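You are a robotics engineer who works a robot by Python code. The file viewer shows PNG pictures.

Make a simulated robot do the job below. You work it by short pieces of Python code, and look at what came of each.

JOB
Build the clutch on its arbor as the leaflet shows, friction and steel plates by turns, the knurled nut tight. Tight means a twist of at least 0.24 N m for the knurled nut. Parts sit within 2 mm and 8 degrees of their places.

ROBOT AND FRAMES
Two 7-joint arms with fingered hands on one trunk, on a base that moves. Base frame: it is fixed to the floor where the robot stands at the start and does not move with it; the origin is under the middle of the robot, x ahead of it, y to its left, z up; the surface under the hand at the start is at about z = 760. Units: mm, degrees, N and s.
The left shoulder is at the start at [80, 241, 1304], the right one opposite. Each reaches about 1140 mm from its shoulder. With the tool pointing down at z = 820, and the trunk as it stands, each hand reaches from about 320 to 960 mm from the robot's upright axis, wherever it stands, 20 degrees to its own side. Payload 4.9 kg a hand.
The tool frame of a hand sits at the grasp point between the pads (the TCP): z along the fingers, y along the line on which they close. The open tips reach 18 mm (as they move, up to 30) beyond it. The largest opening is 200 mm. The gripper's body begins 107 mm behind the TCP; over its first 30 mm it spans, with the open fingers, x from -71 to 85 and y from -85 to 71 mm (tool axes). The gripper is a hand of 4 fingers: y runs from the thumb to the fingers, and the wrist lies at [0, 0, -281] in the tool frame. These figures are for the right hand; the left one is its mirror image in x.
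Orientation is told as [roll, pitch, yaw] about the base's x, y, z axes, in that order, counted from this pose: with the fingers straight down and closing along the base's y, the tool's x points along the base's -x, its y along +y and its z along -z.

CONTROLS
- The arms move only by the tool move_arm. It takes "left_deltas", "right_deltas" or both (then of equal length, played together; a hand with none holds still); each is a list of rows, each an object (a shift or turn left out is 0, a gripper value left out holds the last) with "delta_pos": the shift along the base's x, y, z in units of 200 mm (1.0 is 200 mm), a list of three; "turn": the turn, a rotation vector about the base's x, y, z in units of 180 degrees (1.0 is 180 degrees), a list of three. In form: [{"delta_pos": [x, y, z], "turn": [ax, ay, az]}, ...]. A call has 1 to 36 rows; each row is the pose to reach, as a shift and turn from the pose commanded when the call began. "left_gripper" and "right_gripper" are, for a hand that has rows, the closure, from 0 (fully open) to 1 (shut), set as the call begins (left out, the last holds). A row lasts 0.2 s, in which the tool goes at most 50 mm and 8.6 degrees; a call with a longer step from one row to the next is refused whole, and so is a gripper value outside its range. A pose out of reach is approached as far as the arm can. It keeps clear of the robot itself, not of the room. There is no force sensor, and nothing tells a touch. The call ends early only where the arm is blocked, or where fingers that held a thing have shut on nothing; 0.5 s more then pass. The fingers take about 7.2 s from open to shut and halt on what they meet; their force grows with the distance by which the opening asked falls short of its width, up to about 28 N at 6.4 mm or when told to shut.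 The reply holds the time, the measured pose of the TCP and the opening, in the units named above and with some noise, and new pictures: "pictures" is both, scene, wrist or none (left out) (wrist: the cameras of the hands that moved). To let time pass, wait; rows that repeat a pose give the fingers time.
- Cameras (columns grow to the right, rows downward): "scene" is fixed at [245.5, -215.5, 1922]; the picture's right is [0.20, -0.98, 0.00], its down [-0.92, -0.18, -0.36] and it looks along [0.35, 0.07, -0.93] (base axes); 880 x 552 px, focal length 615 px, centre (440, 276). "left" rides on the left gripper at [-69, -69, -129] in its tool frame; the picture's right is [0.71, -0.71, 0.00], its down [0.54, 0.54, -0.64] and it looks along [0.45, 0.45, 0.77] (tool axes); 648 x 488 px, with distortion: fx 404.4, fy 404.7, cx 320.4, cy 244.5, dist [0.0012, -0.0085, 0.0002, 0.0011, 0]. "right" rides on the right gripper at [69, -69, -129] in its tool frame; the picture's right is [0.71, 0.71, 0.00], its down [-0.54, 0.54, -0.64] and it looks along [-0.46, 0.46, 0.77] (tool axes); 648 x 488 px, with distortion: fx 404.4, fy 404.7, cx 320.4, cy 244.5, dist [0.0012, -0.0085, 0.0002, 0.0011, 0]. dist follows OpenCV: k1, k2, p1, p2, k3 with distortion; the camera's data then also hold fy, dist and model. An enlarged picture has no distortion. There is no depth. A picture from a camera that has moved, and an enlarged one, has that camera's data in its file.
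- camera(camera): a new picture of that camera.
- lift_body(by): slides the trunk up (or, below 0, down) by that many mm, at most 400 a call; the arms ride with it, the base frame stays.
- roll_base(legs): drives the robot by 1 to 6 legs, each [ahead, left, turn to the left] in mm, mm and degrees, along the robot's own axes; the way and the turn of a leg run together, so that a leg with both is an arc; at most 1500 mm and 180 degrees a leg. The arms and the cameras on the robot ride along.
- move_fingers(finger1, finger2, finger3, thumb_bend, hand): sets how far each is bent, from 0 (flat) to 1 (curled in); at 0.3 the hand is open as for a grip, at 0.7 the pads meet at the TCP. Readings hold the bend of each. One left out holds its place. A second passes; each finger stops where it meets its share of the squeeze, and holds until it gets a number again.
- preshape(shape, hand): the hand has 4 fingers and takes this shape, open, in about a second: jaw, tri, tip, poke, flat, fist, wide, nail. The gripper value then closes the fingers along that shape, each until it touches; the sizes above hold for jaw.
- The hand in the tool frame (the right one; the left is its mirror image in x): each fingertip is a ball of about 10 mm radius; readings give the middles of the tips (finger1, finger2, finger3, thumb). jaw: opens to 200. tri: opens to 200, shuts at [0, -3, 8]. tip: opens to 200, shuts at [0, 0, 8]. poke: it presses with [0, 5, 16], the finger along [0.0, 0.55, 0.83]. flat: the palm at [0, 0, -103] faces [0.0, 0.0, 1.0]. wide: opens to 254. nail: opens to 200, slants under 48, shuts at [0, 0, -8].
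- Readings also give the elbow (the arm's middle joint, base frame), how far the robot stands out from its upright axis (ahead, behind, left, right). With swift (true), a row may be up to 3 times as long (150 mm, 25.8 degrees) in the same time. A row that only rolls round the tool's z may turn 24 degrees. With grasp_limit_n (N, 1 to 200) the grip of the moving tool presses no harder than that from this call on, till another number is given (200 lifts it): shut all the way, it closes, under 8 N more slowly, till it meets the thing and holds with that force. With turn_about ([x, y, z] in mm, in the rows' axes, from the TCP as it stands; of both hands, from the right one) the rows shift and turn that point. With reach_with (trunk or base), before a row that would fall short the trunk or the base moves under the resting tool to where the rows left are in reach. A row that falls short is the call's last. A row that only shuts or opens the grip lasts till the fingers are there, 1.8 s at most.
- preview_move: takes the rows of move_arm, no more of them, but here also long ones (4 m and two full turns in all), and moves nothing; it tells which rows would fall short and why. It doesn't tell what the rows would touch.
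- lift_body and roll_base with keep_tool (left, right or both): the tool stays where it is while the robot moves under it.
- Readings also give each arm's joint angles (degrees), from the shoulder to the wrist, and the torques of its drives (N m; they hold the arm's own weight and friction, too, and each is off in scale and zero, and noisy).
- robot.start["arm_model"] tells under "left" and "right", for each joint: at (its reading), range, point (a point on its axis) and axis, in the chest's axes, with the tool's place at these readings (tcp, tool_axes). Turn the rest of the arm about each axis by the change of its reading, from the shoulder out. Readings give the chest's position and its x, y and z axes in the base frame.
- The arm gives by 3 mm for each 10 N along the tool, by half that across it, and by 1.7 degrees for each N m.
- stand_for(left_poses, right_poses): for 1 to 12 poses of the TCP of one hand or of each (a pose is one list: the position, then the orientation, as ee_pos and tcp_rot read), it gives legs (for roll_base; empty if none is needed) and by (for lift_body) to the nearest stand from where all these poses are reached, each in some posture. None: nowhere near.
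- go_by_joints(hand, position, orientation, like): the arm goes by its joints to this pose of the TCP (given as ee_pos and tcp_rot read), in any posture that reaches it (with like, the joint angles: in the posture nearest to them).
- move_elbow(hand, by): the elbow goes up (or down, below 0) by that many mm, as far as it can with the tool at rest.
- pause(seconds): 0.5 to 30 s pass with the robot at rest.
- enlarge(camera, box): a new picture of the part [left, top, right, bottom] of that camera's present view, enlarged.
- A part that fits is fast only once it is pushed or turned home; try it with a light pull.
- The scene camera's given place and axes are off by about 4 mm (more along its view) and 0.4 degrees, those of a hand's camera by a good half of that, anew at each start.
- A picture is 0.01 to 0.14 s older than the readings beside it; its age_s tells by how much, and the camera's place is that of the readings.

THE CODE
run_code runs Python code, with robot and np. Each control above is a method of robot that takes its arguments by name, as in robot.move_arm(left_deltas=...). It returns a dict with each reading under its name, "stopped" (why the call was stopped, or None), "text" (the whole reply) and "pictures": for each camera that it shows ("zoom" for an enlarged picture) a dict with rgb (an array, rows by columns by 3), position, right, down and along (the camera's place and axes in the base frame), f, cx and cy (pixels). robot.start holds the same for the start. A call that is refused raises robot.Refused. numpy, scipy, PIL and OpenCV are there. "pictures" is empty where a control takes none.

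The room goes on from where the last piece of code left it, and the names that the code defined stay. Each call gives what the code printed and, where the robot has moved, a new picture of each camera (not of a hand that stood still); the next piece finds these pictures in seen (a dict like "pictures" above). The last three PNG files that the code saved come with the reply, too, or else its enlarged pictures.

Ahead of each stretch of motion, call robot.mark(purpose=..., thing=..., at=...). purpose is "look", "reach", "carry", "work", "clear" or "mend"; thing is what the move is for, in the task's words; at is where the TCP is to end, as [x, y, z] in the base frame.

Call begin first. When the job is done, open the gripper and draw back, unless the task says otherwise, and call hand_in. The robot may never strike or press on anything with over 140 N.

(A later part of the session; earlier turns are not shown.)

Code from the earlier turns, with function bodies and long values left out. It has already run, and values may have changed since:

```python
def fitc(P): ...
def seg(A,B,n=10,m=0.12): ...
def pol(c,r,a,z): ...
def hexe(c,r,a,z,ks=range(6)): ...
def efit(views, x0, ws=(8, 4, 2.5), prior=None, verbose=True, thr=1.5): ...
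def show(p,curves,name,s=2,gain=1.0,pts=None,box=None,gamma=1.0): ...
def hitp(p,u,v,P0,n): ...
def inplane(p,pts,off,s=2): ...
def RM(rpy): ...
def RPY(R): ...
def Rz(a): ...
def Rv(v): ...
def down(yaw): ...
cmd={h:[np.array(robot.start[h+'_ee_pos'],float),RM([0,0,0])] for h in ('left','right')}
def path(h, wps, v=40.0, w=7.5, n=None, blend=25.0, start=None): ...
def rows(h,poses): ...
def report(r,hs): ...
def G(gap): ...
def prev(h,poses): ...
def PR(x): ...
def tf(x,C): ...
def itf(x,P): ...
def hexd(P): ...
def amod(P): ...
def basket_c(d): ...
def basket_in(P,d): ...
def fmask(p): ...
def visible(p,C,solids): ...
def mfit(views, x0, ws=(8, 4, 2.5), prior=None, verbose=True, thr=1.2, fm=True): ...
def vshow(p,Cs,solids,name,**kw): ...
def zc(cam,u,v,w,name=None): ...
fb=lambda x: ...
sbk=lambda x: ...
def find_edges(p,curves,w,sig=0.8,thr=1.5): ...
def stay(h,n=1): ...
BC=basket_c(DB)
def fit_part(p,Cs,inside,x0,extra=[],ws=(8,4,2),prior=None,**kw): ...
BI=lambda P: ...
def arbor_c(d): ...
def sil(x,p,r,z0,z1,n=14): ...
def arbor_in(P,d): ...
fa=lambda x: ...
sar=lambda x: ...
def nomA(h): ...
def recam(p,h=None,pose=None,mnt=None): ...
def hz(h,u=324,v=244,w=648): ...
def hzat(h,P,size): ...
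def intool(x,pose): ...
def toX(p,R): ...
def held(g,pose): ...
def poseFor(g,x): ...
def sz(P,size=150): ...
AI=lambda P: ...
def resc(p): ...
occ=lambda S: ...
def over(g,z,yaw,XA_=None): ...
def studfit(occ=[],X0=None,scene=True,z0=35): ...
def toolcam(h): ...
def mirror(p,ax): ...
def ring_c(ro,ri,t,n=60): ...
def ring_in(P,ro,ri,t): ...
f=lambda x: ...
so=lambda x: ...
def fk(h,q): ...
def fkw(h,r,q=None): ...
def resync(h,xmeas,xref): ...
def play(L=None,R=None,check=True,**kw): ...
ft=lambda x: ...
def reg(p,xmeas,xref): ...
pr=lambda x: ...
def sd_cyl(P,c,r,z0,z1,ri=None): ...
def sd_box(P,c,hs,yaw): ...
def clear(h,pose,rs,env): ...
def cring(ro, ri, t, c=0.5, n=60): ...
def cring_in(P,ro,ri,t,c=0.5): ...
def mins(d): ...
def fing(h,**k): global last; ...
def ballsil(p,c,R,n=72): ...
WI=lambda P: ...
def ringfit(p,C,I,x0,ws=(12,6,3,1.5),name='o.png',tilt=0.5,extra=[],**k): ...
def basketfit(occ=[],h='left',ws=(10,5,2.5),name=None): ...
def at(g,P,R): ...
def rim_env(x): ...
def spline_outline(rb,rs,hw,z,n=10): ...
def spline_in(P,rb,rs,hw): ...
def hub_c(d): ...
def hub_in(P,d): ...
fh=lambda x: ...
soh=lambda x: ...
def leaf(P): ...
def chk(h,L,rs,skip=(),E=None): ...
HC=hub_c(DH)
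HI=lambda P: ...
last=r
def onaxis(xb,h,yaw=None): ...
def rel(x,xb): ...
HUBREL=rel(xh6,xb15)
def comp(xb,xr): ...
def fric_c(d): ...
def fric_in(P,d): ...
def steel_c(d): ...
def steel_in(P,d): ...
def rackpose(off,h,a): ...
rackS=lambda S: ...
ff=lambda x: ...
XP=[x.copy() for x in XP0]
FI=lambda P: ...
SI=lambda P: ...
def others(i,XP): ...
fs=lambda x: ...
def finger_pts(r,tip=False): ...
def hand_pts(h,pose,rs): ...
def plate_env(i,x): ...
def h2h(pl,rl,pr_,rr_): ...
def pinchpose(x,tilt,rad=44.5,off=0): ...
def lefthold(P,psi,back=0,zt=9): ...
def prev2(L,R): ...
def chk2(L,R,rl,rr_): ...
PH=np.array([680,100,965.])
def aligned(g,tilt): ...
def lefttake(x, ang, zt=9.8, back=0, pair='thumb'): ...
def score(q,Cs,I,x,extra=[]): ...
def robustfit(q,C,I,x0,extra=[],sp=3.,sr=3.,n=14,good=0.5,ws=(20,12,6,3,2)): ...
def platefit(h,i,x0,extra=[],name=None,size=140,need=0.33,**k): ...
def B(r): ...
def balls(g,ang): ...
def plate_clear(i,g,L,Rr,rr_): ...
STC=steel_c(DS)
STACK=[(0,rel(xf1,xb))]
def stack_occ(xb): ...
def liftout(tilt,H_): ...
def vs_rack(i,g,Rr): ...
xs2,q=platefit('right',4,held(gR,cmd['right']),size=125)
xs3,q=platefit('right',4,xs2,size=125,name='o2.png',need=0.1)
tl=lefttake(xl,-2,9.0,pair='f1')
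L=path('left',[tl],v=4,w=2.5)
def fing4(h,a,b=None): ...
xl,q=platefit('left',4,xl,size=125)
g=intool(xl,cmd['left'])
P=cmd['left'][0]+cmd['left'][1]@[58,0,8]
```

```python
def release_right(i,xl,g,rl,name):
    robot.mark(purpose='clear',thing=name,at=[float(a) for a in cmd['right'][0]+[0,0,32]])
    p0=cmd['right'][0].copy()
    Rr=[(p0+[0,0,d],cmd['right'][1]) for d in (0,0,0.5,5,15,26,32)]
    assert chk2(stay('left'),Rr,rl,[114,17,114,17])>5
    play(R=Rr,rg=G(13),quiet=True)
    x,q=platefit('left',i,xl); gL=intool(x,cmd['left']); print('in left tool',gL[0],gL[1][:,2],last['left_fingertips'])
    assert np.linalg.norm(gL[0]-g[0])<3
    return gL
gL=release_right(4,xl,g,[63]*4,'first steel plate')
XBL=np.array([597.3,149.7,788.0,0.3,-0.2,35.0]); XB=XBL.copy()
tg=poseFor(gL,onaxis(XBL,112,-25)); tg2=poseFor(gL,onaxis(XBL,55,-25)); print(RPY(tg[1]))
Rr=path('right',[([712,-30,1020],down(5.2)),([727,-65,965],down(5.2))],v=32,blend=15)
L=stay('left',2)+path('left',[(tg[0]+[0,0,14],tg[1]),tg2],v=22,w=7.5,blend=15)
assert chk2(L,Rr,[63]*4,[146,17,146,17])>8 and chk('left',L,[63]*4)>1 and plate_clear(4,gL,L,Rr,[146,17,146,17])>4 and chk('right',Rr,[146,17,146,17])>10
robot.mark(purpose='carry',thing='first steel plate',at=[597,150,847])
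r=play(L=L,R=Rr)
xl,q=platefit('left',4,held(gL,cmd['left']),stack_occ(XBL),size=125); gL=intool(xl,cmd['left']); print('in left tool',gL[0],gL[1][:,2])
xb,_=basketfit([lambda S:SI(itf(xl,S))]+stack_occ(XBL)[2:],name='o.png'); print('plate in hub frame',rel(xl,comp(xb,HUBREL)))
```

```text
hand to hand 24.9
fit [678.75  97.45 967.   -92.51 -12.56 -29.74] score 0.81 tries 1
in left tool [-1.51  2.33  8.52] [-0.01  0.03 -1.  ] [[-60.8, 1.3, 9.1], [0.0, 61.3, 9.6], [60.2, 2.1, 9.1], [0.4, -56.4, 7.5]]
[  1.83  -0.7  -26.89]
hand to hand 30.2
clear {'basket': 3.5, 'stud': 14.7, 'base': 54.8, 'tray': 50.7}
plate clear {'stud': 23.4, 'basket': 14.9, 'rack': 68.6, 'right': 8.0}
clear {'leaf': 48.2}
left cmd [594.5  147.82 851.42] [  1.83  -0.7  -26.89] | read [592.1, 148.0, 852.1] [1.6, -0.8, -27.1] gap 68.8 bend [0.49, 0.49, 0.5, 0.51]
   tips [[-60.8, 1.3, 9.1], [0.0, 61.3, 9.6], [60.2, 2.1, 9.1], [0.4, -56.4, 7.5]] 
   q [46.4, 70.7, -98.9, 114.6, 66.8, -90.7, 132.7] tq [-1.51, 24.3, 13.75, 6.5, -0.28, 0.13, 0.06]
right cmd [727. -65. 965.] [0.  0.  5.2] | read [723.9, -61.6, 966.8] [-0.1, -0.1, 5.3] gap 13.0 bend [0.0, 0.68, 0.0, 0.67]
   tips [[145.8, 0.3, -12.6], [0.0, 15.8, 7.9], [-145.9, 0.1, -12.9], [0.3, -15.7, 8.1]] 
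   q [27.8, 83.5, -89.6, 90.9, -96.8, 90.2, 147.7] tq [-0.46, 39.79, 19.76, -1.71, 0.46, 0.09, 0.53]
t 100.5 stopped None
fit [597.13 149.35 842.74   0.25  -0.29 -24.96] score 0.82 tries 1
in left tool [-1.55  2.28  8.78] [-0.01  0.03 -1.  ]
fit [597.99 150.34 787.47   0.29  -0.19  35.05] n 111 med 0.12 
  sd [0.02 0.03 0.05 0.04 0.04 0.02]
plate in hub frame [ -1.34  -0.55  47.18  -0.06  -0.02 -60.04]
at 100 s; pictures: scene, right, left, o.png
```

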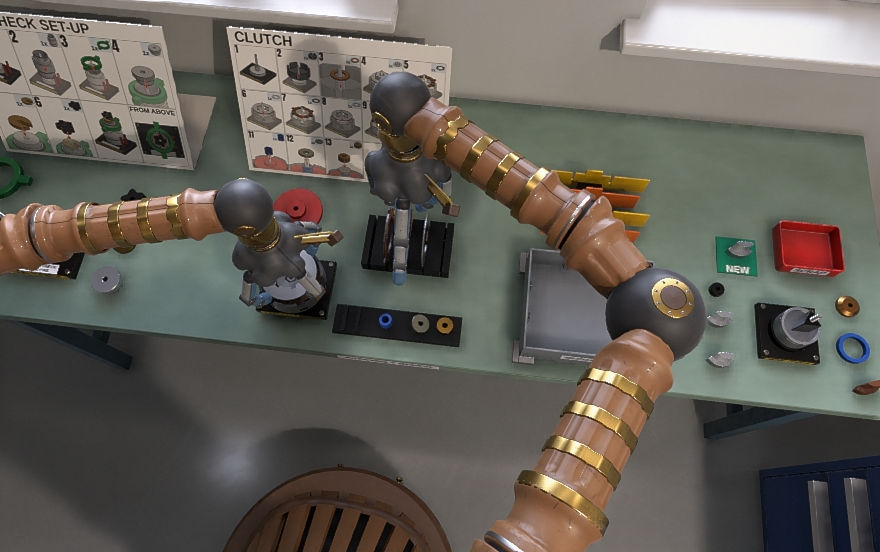

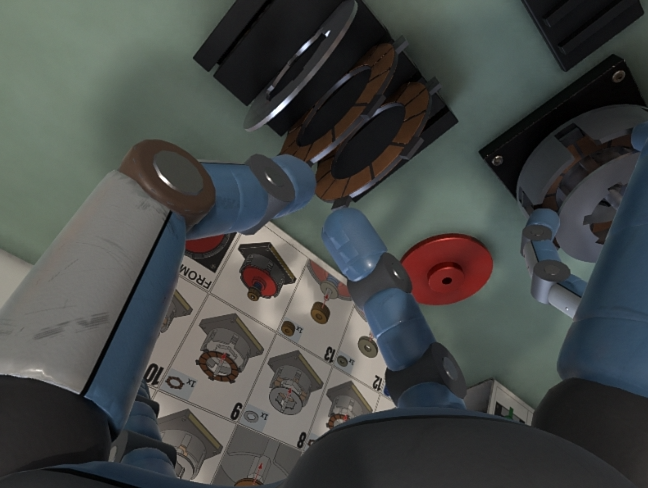

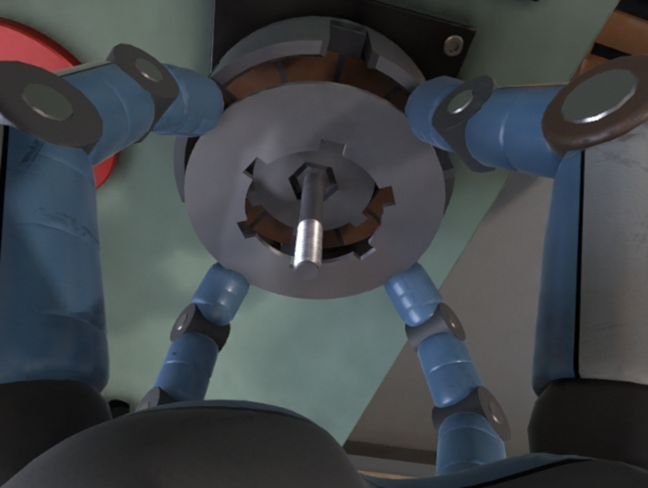

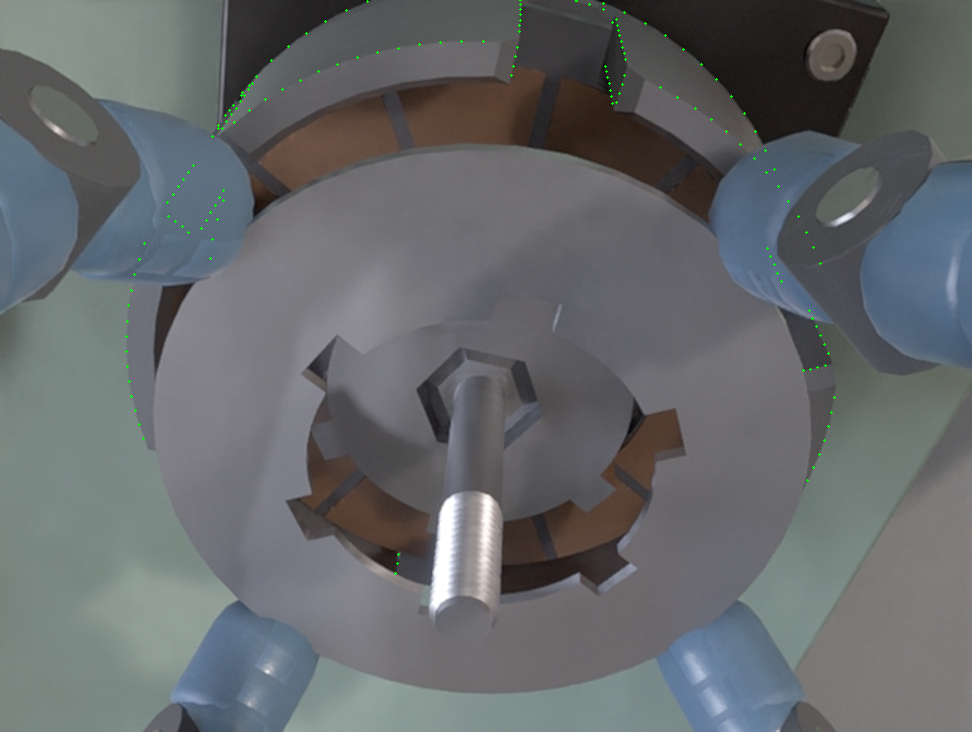

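```python
def hubfit(xb,occ,h='left'):
    q=hzat(h,tf(xb,np.array([0,0,20.])),140); q2=hzat(h,tf(xb,np.array([0,0,32.])),75)
    so=lambda x:stack_occ(x[:6])+occ
    hx=lambda x:comp(x[:6],HUBREL+np.r_[x[6:8],0,0,0,x[8]])
    f1=lambda x:[tf(x[:6],c) for c in BC]+[tf(hx(x),c) for c in HC[2:]]
    f2=lambda x:[tf(hx(x),c) for c in HC[2:]]
    x=mfit([(q,f1,so),(q2,f2,so)],np.r_[xb,0,0,0],ws=(8,4,2),prior=lambda x:np.r_[x[6:]*3],verbose=False)
    print('basket',x[:6],'hub shift',x[6:]); return x[:6],hx(x)
HUBREL=np.array([0.44,0.36,8.1,0,0,0.0])
xb,xhb=hubfit(xb,[lambda S:SI(itf(xl,S))]); print(rel(xl,xhb))
for hh in (52,51,50): print(hh,clear('left',poseFor(gL,onaxis(xb,hh,-25)),[63]*4,{'rim':rim_env(xb)}))
def align(i,hh,xl,xb,xhb,yaw_off,tol=0.3,n=3):
    I=FI if i<3 else SI
    for k in range(n):
        gL=intool(xl,cmd['left']); ref=xhb if i>=3 else xb; h_=hh-(8.1 if i>=3 else 0)
        tg=poseFor(gL,onaxis(ref,h_,ref[5]+yaw_off))
        play(L=path('left',[tg],v=2.5,w=1),quiet=True)
        xl,q=platefit('left',i,held(gL,cmd['left']),stack_occ(xb),size=125 if i>=3 else 140)
        xb,xhb=hubfit(xb,[lambda S:I(itf(xl,S))]); e=rel(xl,xhb if i>=3 else xb); print('error',e)
        if np.linalg.norm(e[:2])<tol and abs(e[5]-yaw_off)<0.4: break
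    return xl,xb,xhb
xl,xb,xhb=align(4,51,xl,xb,xhb,-60,n=2)
print(last['left_fingertips'])
```

```text
basket [597.97 150.37 787.52   0.35  -0.17  35.05] hub shift [-0.07  0.01 -0.  ]
[ -1.31  -0.53  47.13  -0.15  -0.04 -60.01]
52 {'rim': [4.9, 4.3, 6.6, 1.5, 122.4]}
51 {'rim': [4.0, 3.3, 5.9, 0.6, 121.4]}
50 {'rim': [3.1, 2.3, 5.2, -0.4, 120.4]}
fit [597.9  150.57 838.53   0.34  -0.15 -24.93] score 0.81 tries 1
basket [597.64 150.53 787.98   0.48  -0.04  35.03] hub shift [-0.07  0.02 -0.02]
error [  0.15  -0.17  42.45  -0.18  -0.01 -59.94]
[[-60.8, 1.3, 9.1], [0.0, 61.3, 9.6], [60.2, 2.1, 9.1], [0.4, -56.4, 7.5]]
at 101 s; pictures: scene, left, 256_zoom.png, 257_zoom.png, 258_zoom.png
```

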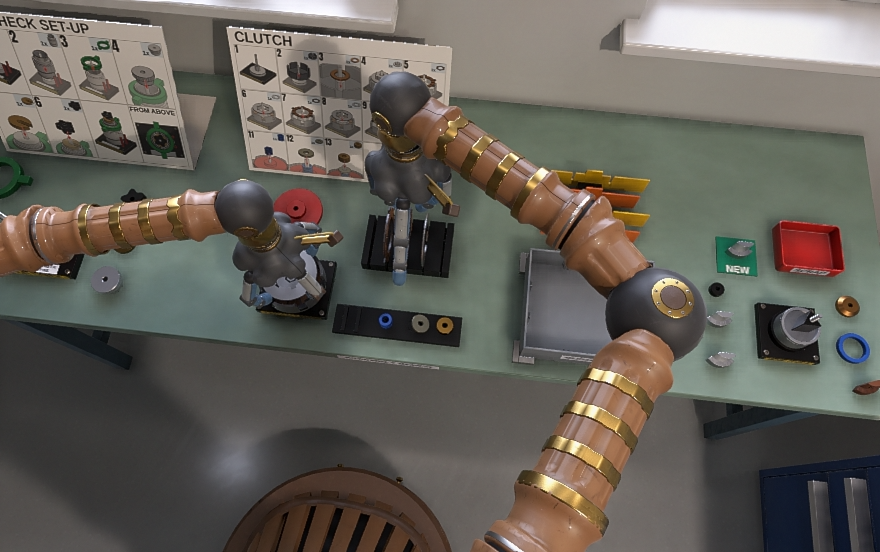

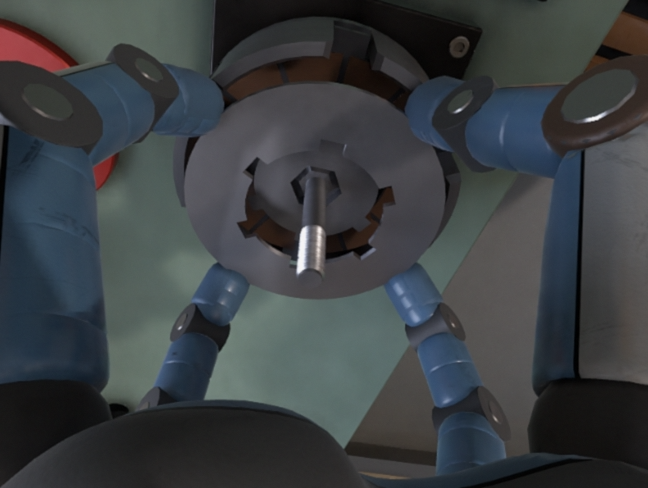

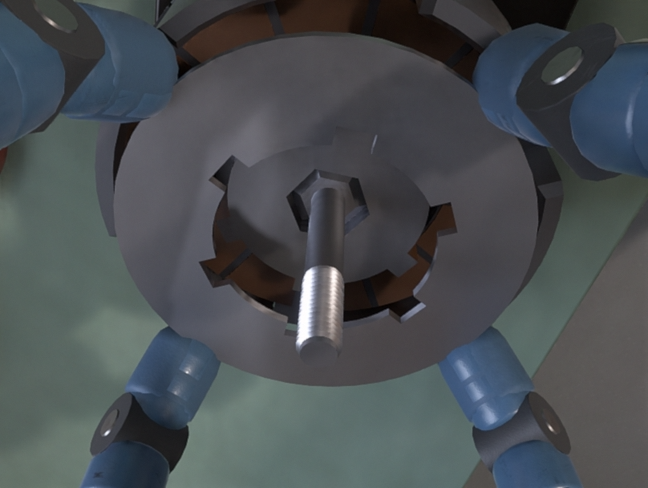

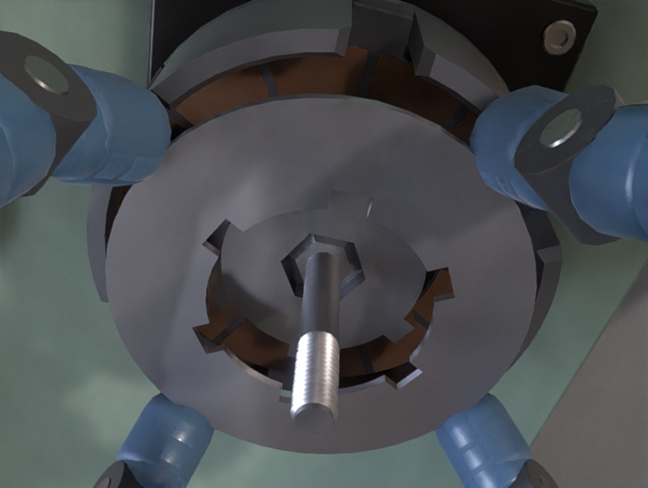

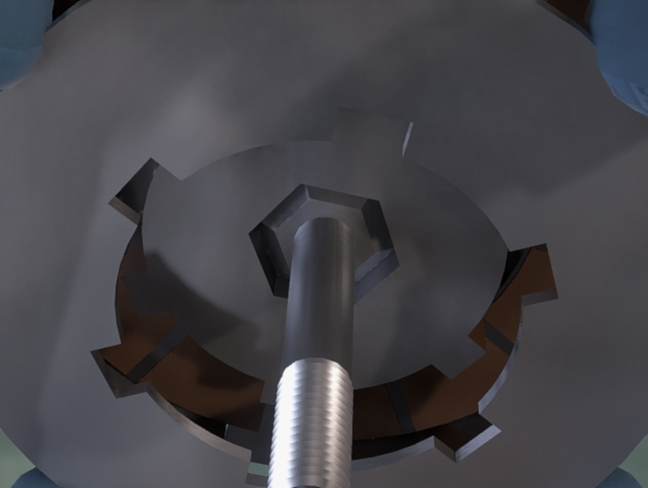

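```python
def open_even(d=11):
    t=np.array(last['left_fingertips']); rs=np.hypot(t[:,0],t[:,1])+d
    return fing('left',finger1=B(rs[0]),finger2=B(rs[1]),finger3=B(rs[2]),thumb_bend=B(rs[3]))
robot.mark(purpose='clear',thing='first steel plate',at=[float(a) for a in cmd['left'][0]])
r=open_even()
q=hzat('left',tf(xb,np.array([0,0,25.])),130); show(q,[],'o.png',gamma=.7,s=2)
for hh in (16.6,33.4):
    x,s=robustfit(q,STC,SI,onaxis(xhb,hh-8.1),stack_occ(xb),n=3); print(rel(x,xhb))
```

```text
left cmd [595.29 149.02 847.21] [  1.87  -0.55 -26.88] | read [592.9, 150.9, 849.3] [1.6, -0.8, -27.0] gap 83.4 bend [0.45, 0.45, 0.45, 0.47]
   tips [[-72.2, -0.2, 9.0], [0.3, 71.7, 9.2], [72.1, -0.3, 8.9], [-1.3, -66.9, 7.9]] 
   q [46.5, 70.5, -99.2, 114.2, 66.4, -90.4, 132.4] tq [-1.84, 24.44, 12.52, 6.32, -0.12, 0.03, 0.02]
t 102.4 stopped None
fit [597.65 151.5  804.77   0.48  -0.03  35.42] score 0.8 tries 1
[0.29 0.51 8.68 0.01 0.01 0.41]
fit [597.21 150.86 812.87  15.78  -0.07  34.85] score 0.22 tries 3
[-0.39  0.3  16.78 12.52 -8.8  -0.16]
at 102 s; pictures: scene, left, o.png
```

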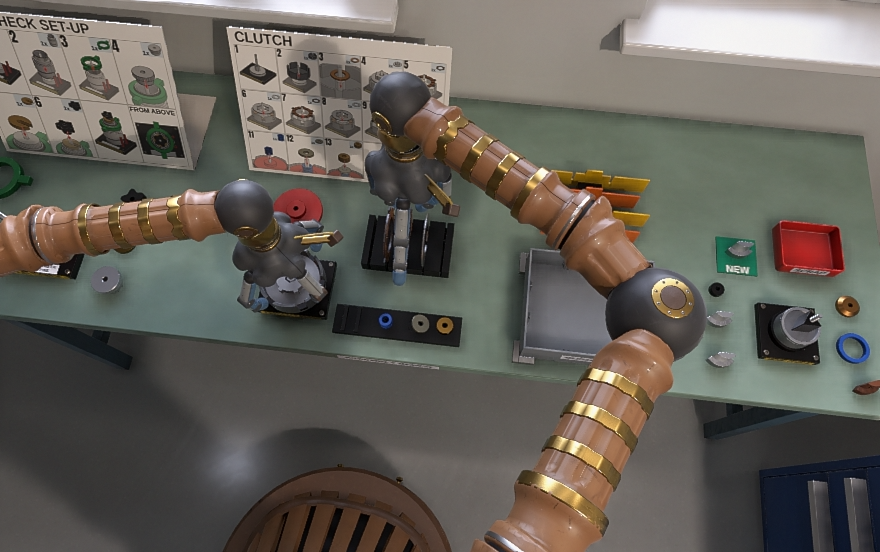

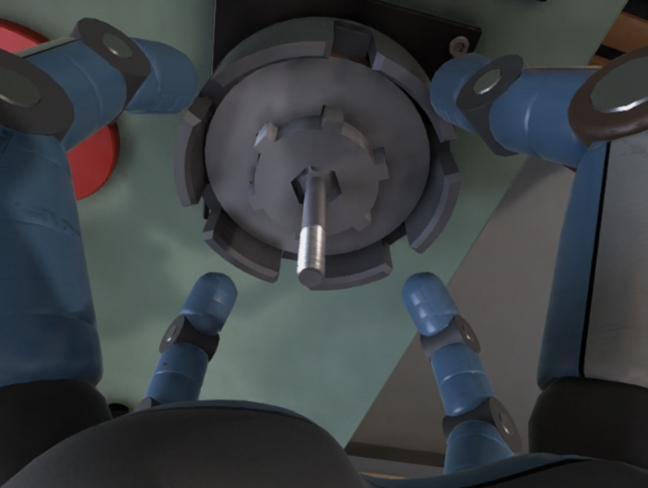

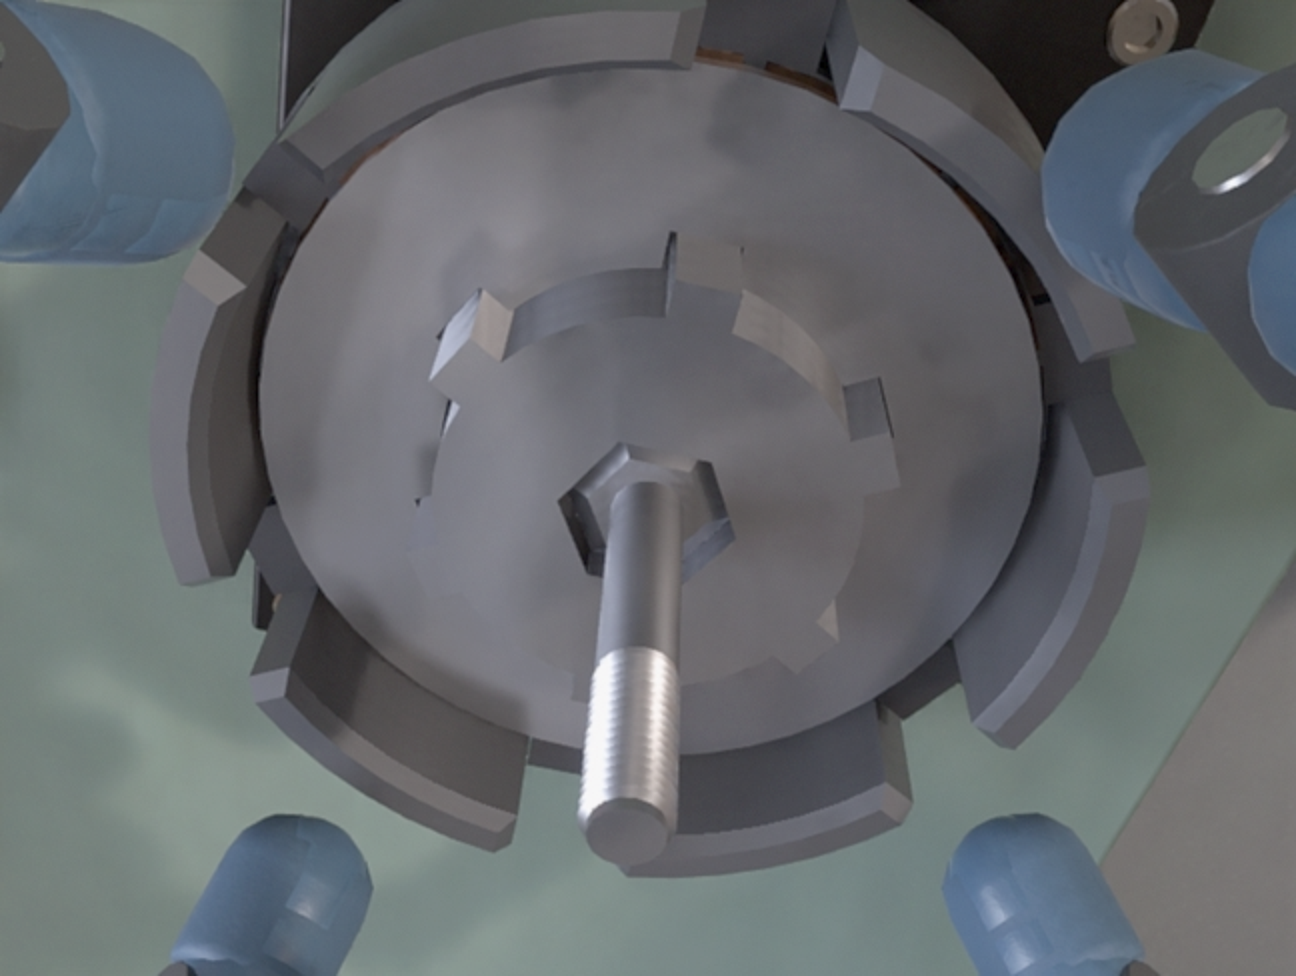

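```python
x,s=robustfit(q,STC,SI,onaxis(xhb,8.6),stack_occ(xb),n=3); STACK.append((4,rel(x,xb)))
xp,q=platefit('right',1,XP[1],others(1,XP),need=0.25); print(XP[1])
L=path('left',[(cmd['left'][0]+[0,0,64],None),lefthold(PH,-30,60)],v=30,w=7.8,blend=18)
A=path('right',[pinchpose(xp,11,105,-0.5),pinchpose(xp,11,70,-0.5)],v=22,blend=10)
A=A[:-1]+[pinchpose(xp,11,h_,-0.5) for h_ in (66,58,51,46.5,45)]
Rr=stay('right',max(1,len(L)-8))+A
assert chk('left',L[1:],[78]*4)>3 and chk2(L,Rr,[82]*4,[146,17,146,17])>10
assert chk('right',A,[146,16,146,16],E={'own':plate_env(1,xp),'nb':plate_env(2,XP[2]+np.r_[xp[:3]-XP[1][:3],0,0,0]),'leaf':leaf})>1
robot.mark(purpose='reach',thing='second friction plate',at=[float(a) for a in Rr[-1][0]])
r=play(L=L,R=Rr,lg=G(144),quiet=True)
xp,q=platefit('right',1,xp,others(1,XP),need=0.25); c=itf(xp,cmd['right'][0]+cmd['right'][1]@[0,0,9]); print('pinch point in plate frame',c)
assert abs(c[2])<2.2 and 42<np.hypot(c[0],c[1])<47.5
r=play(R=stay('right'),rg=1.0)
xp1,q=platefit('right',1,xp,others(1,XP),need=0.25)
```

```text
fit [597.65 151.5  804.77   0.48  -0.03  35.42] score 0.8 tries 1
fit [723.87 -15.37 818.46 -89.84  -7.69   4.66] score 0.65 tries 1
[722.64 -14.19 818.61 -89.69  -8.26   5.11]
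clear {'basket': 43.1, 'stud': 24.4}
hand to hand 64.7
clear {'own': 2.6, 'nb': 1.9, 'leaf': 21.0}
fit [723.53 -16.35 818.11 -89.95  -8.     4.7 ] score 0.57 tries 1
pinch point in plate frame [  0.72 -45.35   0.21]
right cmd [723.76 -14.16 872.3 ] [-11.    0.    5.2] | read [720.2, -9.7, 876.0] [-10.8, 0.0, 5.2] gap 2.7 bend [0.16, 0.71, 0.16, 0.69]
   tips [[130.5, 0.1, -2.0], [-0.2, 9.3, 6.8], [-130.2, -0.6, -1.9], [-0.4, -9.2, 6.9]] 
   q [15.4, 80.7, -98.0, 81.4, -103.4, 90.2, 152.5] tq [-0.32, 43.17, 18.27, -1.43, 0.46, 0.56, 0.5]
t 107.7 stopped None
fit [723.46 -17.08 819.47 -89.53  -7.93   4.79] score 0.49 tries 14
at 108 s; pictures: scene, right, left, 263_zoom.png, 266_zoom.png, 269_zoom.png
```

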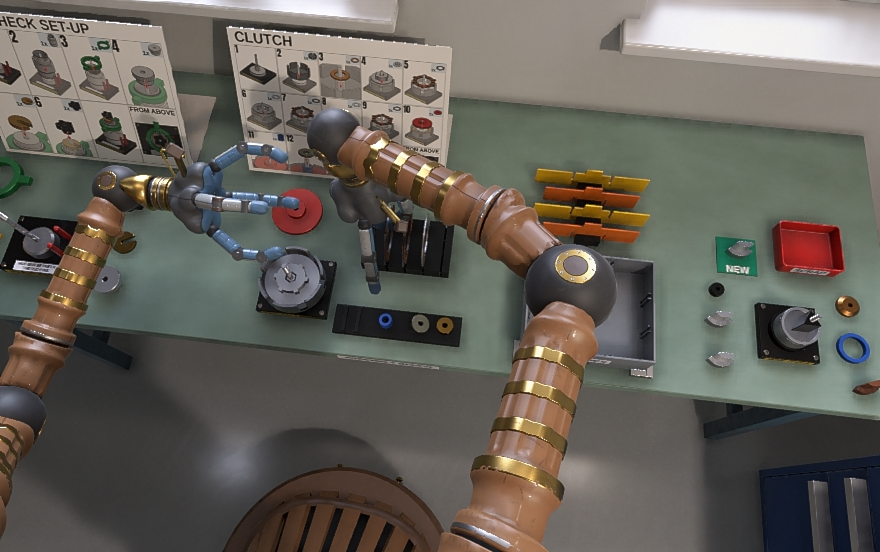

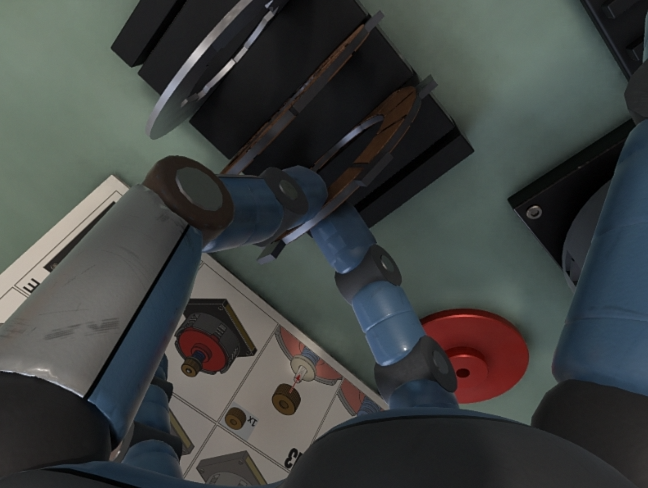

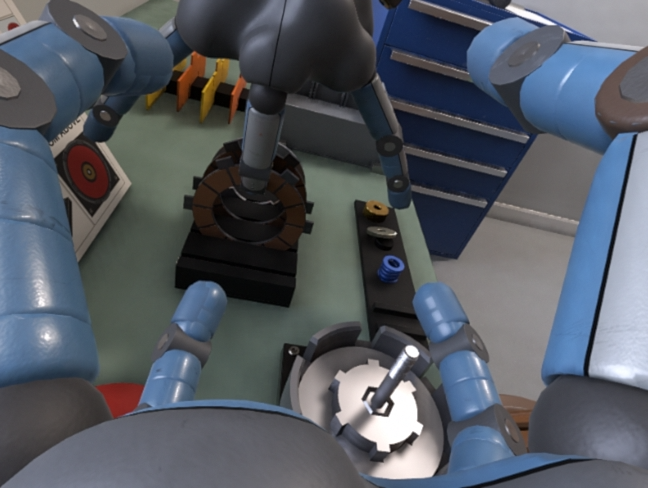

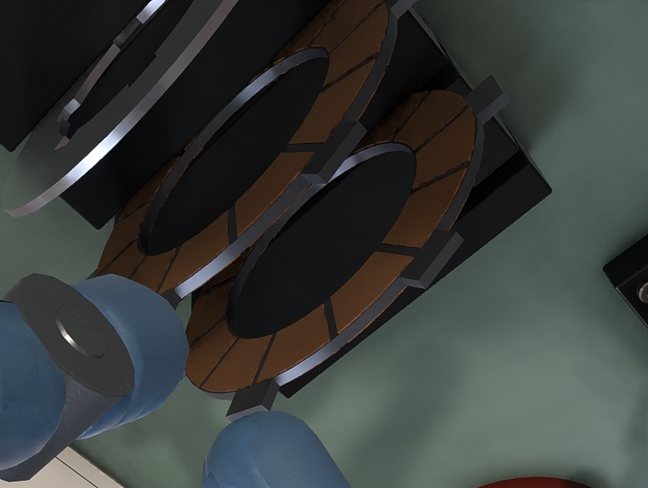

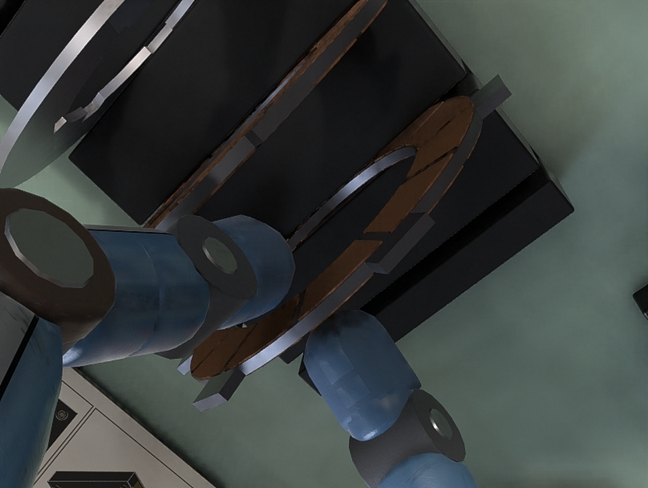

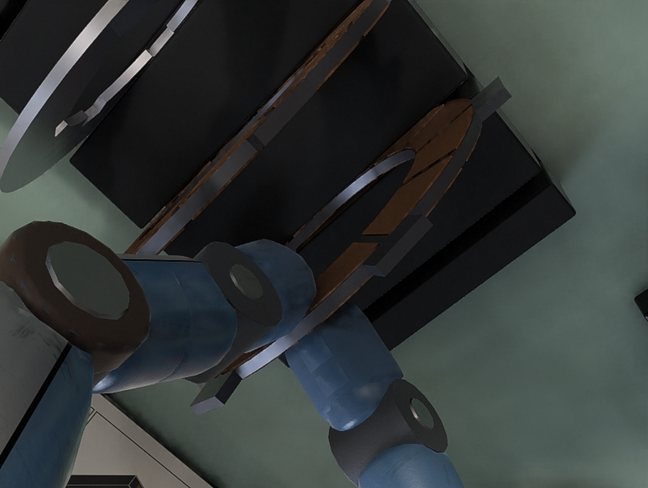

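```python
def handover(i,xp1,tilt,H_,name):
    Rr=liftout(tilt,H_); gR=aligned(intool(xp1,cmd['right']),tilt*0.88); XP[i]=None
    rl=[82]*4 if i<3 else [74]*4
    assert vs_rack(i,gR,Rr)>10 and chk2(stay('left'),Rr,rl,[114,12,114,12])>10
    robot.mark(purpose='carry',thing=name,at=[float(a) for a in Rr[-1][0]])
    play(R=Rr,quiet=True)
    x,q=platefit('right',i,held(gR,cmd['right']))
    xl,q=platefit('left',i,x+[-.9,.8,2.2,0,0,0])
    lt=(lambda x,b=0:lefttake(x,-120,9.8,b)) if i<3 else (lambda x,b=0:lefttake(x,0,9.2,b,'f1'))
    L=path('left',[lt(xl,25),lt(xl)],v=18,blend=5); print(RPY(L[-1][1]))
    assert chk2(L,stay('right'),rl,[114,12,114,12])>8 and chk('left',L,rl)>8 and chk('left',L,rl,E={'plate':plate_env(i,xl)})>4
    robot.mark(purpose='reach',thing=name,at=[float(a) for a in L[-1][0]])
    play(L=L,quiet=True)
    for k in range(2):
        xl,q=platefit('left',i,xl); g=intool(xl,cmd['left']); print('in left tool',g[0],g[1][:,2])
        ok=np.linalg.norm(g[0][:2]-[-1.1,-0.2])<1.7 and 7.8<g[0][2]<10.3 and np.linalg.norm(g[1][:2,2])<0.025
        if ok or k: break
        play(L=path('left',[lt(xl)],v=3,w=2),quiet=True)
    assert ok
    fing4('left',59.6,67.4) if i<3 else fing4('left',58.0)
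    xl,q=platefit('left',i,xl,name='o.png'); g=intool(xl,cmd['left']); print('in left tool',g[0],g[1][:,2]); balls(g,60 if i<3 else 0)
    return xl,g
xl,g=handover(1,xp1,11,85,'second friction plate')
```

```text
to other plates 29.42428684630441
hand to hand 20.2
fit [679.41 100.78 964.83 -87.16  -7.23   4.5 ] score 0.57 tries 1
fit [679.42 102.46 966.73 -86.77  -7.4    4.87] score 0.67 tries 1
[-86.64 -29.96   3.19]
hand to hand 16.2
clear {'stud': 27.8}
clear {'plate': 9.3}
fit [678.98 102.96 967.37 -86.61  -7.34   4.64] score 0.72 tries 1
in left tool [-0.87 -1.13  9.23] [-0. -0. -1.]
left cmd [678.   112.2  966.44] [-86.64 -29.96   3.19] | read [676.6, 114.7, 967.8] [-86.9, -29.9, 3.4] gap 77.8 bend [0.49, 0.45, 0.49, 0.46]
   tips [[-62.9, 0.0, 7.9], [0.9, 71.1, 7.7], [60.9, -0.4, 7.2], [-0.1, -68.1, 7.7]] 
   q [62.8, 36.2, -73.6, 89.8, 119.0, -72.0, 70.5] tq [-1.3, 21.42, 8.71, 11.47, 1.27, 0.53, 0.08]
t 113.7 stopped None
fit [680.81 103.45 965.98 -86.53  -5.45   1.55] score 0.7 tries 1
in left tool [-1.78  1.03  8.97] [-0.02  0.01 -1.  ]
ball in plate frame [  0.87 -62.02   0.97]
ball in plate frame [69.56  4.36  0.11]
ball in plate frame [-4.11 61.66 -1.13]
ball in plate frame [-69.5   -1.8   -0.62]
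at 114 s; pictures: scene, right, left, o.png
```

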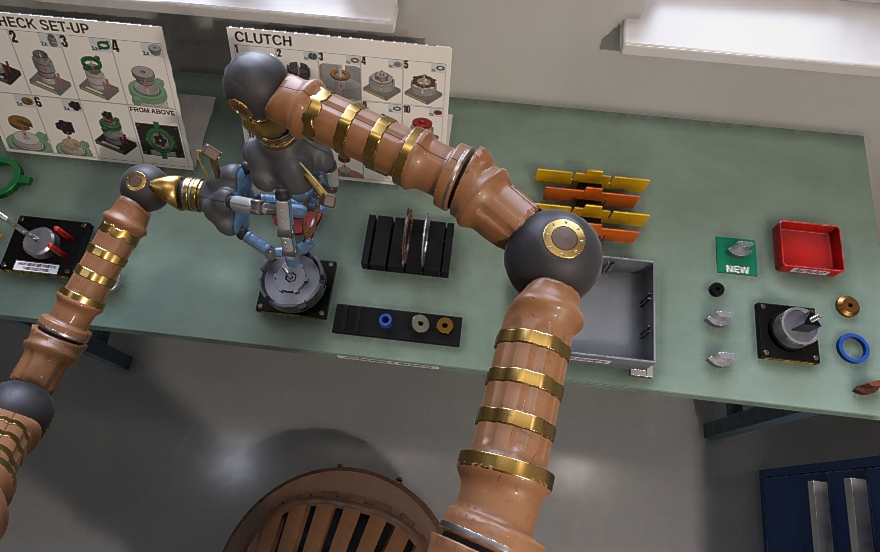

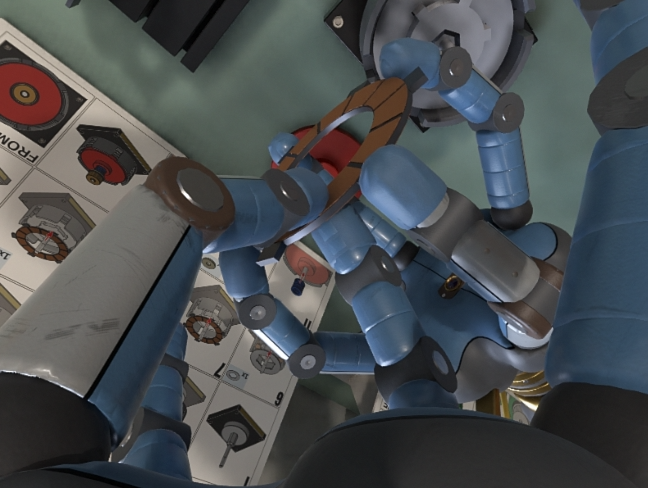

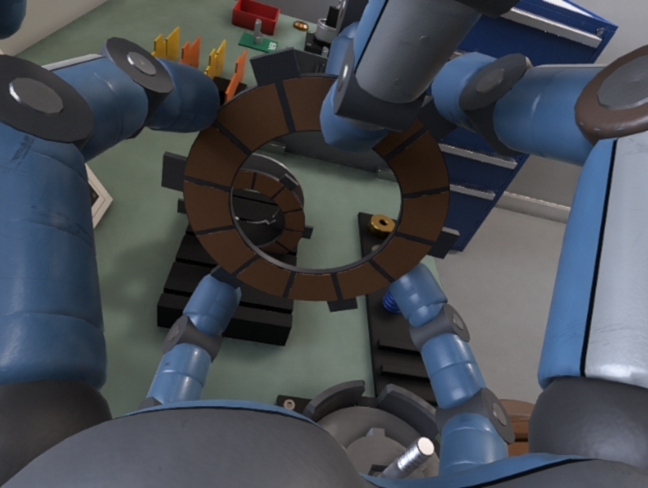

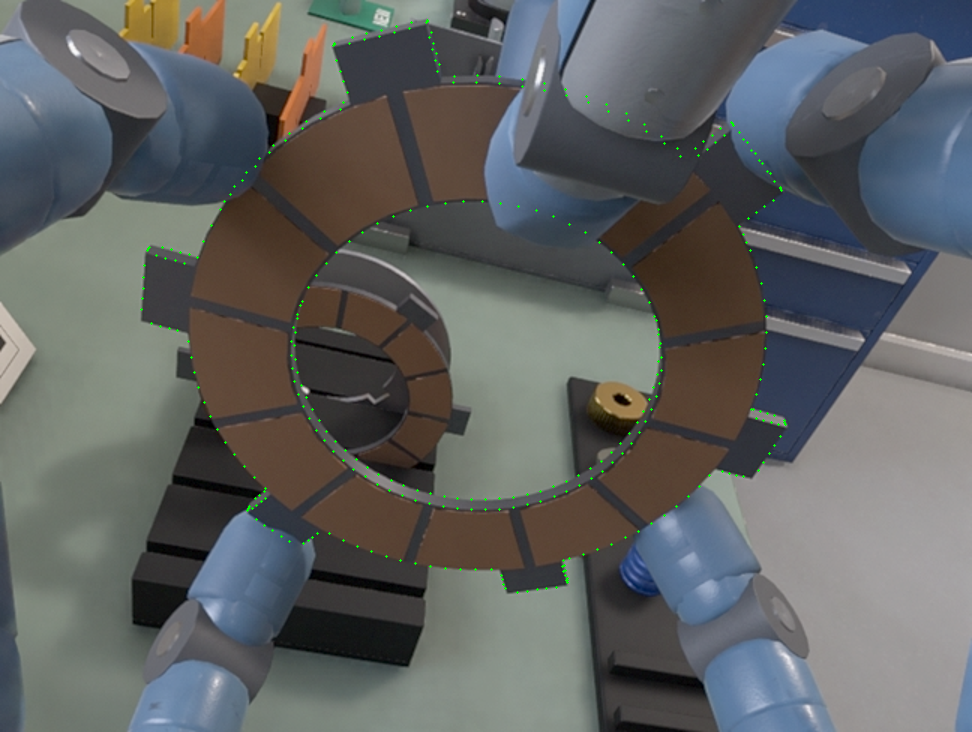

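```python
for t in (-12,-16,-20,-24):
    print(t,clear('right',pinchpose(XP[3],t,44,-0.3),[146,16,146,16],{'own':plate_env(3,XP[3]),'nb':plate_env(2,XP[2])}))
gL=release_right(1,xl,g,[64,72,64,72],'second friction plate')
def tobasket(i,gL,Rr,name,XBL,hh=53):
    global XB
    XB=XBL.copy(); rl=[64,72,64,72] if i<3 else [63]*4; I=FI if i<3 else SI
    tg=poseFor(gL,onaxis(XBL,112,-25)); tg2=poseFor(gL,onaxis(XBL,hh,-25)); print(RPY(tg[1]))
    L=stay('left',2)+path('left',[(tg[0]+[0,0,14],tg[1]),tg2],v=22,w=7.5,blend=15)
    assert chk2(L,Rr,rl,[146,17,146,17])>8 and chk('left',L,rl)>1 and plate_clear(i,gL,L,Rr,[146,17,146,17])>4 and chk('right',Rr,[146,17,146,17],skip=['rack'])>10
    robot.mark(purpose='carry',thing=name,at=[597,150,847])
    play(L=L,R=Rr,quiet=True)
    xl,q=platefit('left',i,held(gL,cmd['left']),stack_occ(XBL)); gL=intool(xl,cmd['left']); print('in left tool',gL[0],gL[1][:,2])
    xb,xhb=hubfit(XBL,[lambda S:I(itf(xl,S))]); print('error',rel(xl,xb if i<3 else xhb))
    for hh in np.arange(53,48,-0.5):
        if min(clear('left',poseFor(gL,onaxis(xb,hh,-25)),rl,{'rim':rim_env(xb)})['rim'])<1.0: break
    print('release height',hh)
    return xl,xb,xhb,hh
Rr=path('right',[([715,-30,1015],down(5.2)),pinchpose(XP[3],-18,115),pinchpose(XP[3],-18,80)],v=32,blend=15)
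xl,xb,xhb,hh=tobasket(1,gL,Rr,'second friction plate',np.array([597.2,149.2,787.9,0.4,-0.25,35.0]))
xl,xb,xhb=align(1,hh,xl,xb,xhb,-60,tol=0.6,n=2)
show(hz('left'),[],'o.png',s=1)
```

```text
-12 {'own': [85.1, 3.5, 84.4, 4.2, 100.3], 'nb': [81.3, -0.0, 81.4, 39.6, 99.9]}
-16 {'own': [85.0, 3.2, 84.3, 3.9, 100.4], 'nb': [83.1, 2.0, 83.2, 39.3, 102.6]}
-20 {'own': [84.8, 2.9, 84.2, 3.6, 100.5], 'nb': [84.9, 3.9, 84.9, 39.0, 105.2]}
-24 {'own': [84.6, 2.4, 84.1, 3.2, 100.7], 'nb': [86.6, 5.7, 86.7, 38.7, 107.9]}
hand to hand 17.9
fit [681.48 103.46 964.99 -86.1   -5.75   1.37] score 0.75 tries 1
in left tool [-1.87  2.22  9.07] [-0.02 -0.   -1.  ] [[-62.9, 1.1, 7.5], [0.0, 71.6, 7.5], [60.9, -0.4, 7.2], [0.4, -66.8, 8.3]]
[  0.28  -1.14 -52.5 ]
hand to hand 19.6
clear {'basket': 2.8, 'stud': 21.9, 'base': 54.0, 'rack': 38.0, 'tray': 59.6}
plate clear {'stud': 28.1, 'basket': 12.1, 'rack': 72.1, 'right': 8.5}
clear {'leaf': 30.3}
fit [597.01 148.79 840.82   0.37  -0.17 -24.96] score 0.64 tries 1
in left tool [-1.93  2.22  9.15] [-0.02 -0.   -1.  ]
basket [597.07 149.82 787.63   0.41  -0.17  34.95] hub shift [-0.03  0.13 -0.07]
error [ -0.29  -0.59  53.19  -0.04   0.03 -59.91]
release height 50.5
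fit [596.93 149.45 838.11   0.43  -0.19 -25.06] score 0.65 tries 1
basket [597.03 149.58 787.     0.44  -0.17  34.88] hub shift [-0.03  0.13 -0.08]
error [  0.19   0.17  51.11  -0.02  -0.01 -59.94]
at 122 s; pictures: scene, right, left, o.png
```

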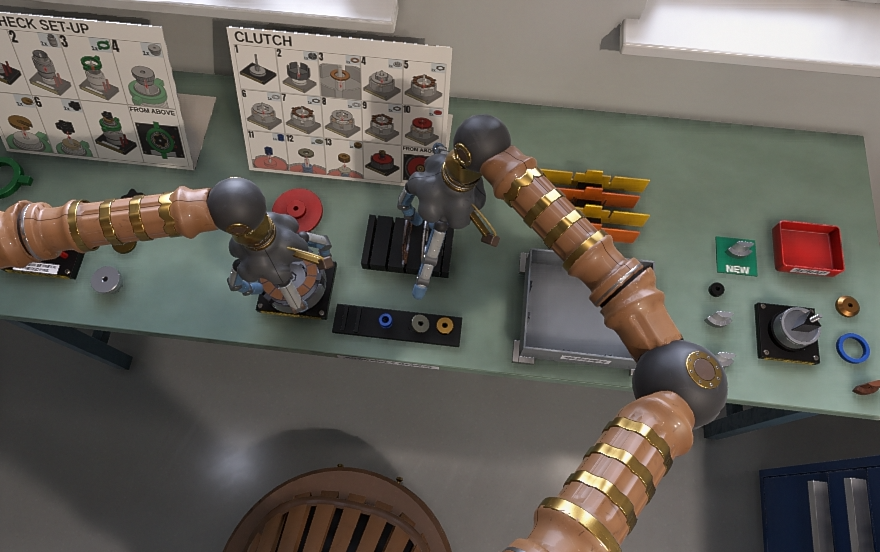

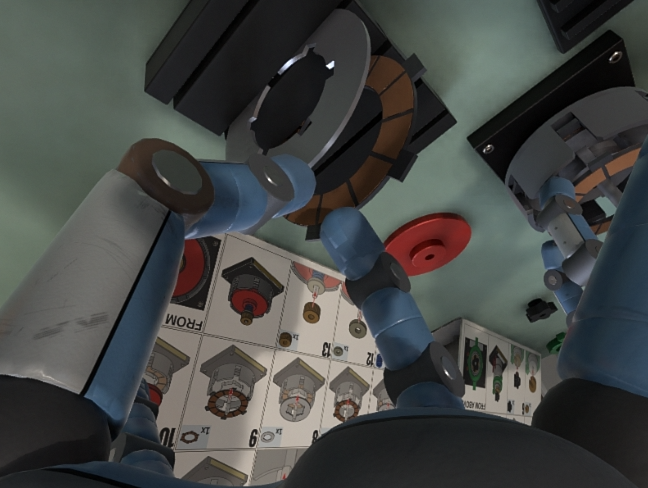

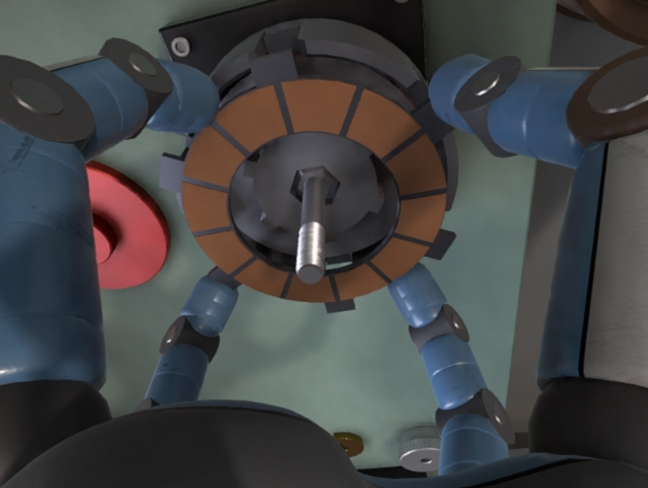

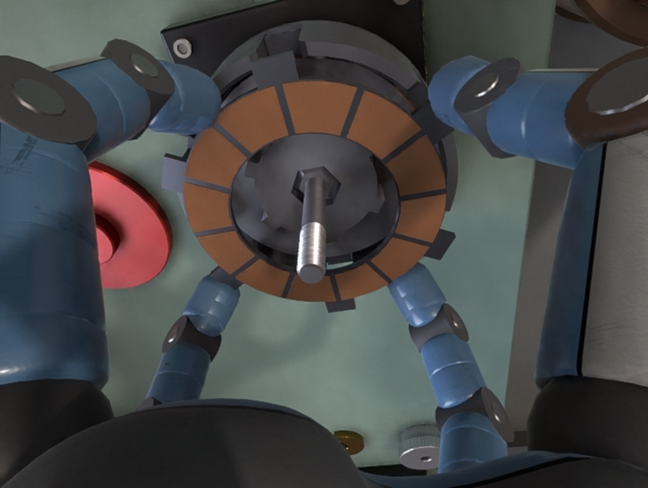

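```python
robot.mark(purpose='clear',thing='second friction plate',at=[float(a) for a in cmd['left'][0]])
r=open_even()
x,q=platefit('left',1,onaxis(xb,19.8),stack_occ(xb)[:3],name='o.png'); print('F2',rel(x,xb)); STACK.append((1,rel(x,xb)))
xs,q=platefit('right',3,XP[3],[rackS],size=120); xn,q=platefit('right',2,XP[2],others(2,XP),need=.2)
```

```text
left cmd [593.84 149.74 847.23] [  0.31  -1.1  -52.59] | read [591.7, 150.7, 850.5] [0.1, -1.4, -52.4] gap 95.0 bend [0.44, 0.41, 0.45, 0.42]
   tips [[-73.9, 0.3, 8.3], [0.0, 82.5, 7.8], [72.0, -0.4, 8.1], [0.3, -81.2, 7.9]] 
   q [47.6, 72.5, -100.6, 114.4, 69.0, -86.5, 106.3] tq [-2.15, 24.44, 13.05, 5.89, -0.09, 0.09, 0.07]
t 122.6 stopped None
fit [596.92 149.54 806.81   0.61  -0.13  34.51] score 0.69 tries 1
F2 [ 0.02  0.11 19.81  0.17 -0.07 -0.37]
fit [729.44 -85.71 813.48 -89.73  -7.71 -35.39] score 0.77 tries 1
fit [726.4  -49.52 818.4  -89.6   -7.91   4.76] score 0.57 tries 1
at 123 s; pictures: scene, left, o.png
```

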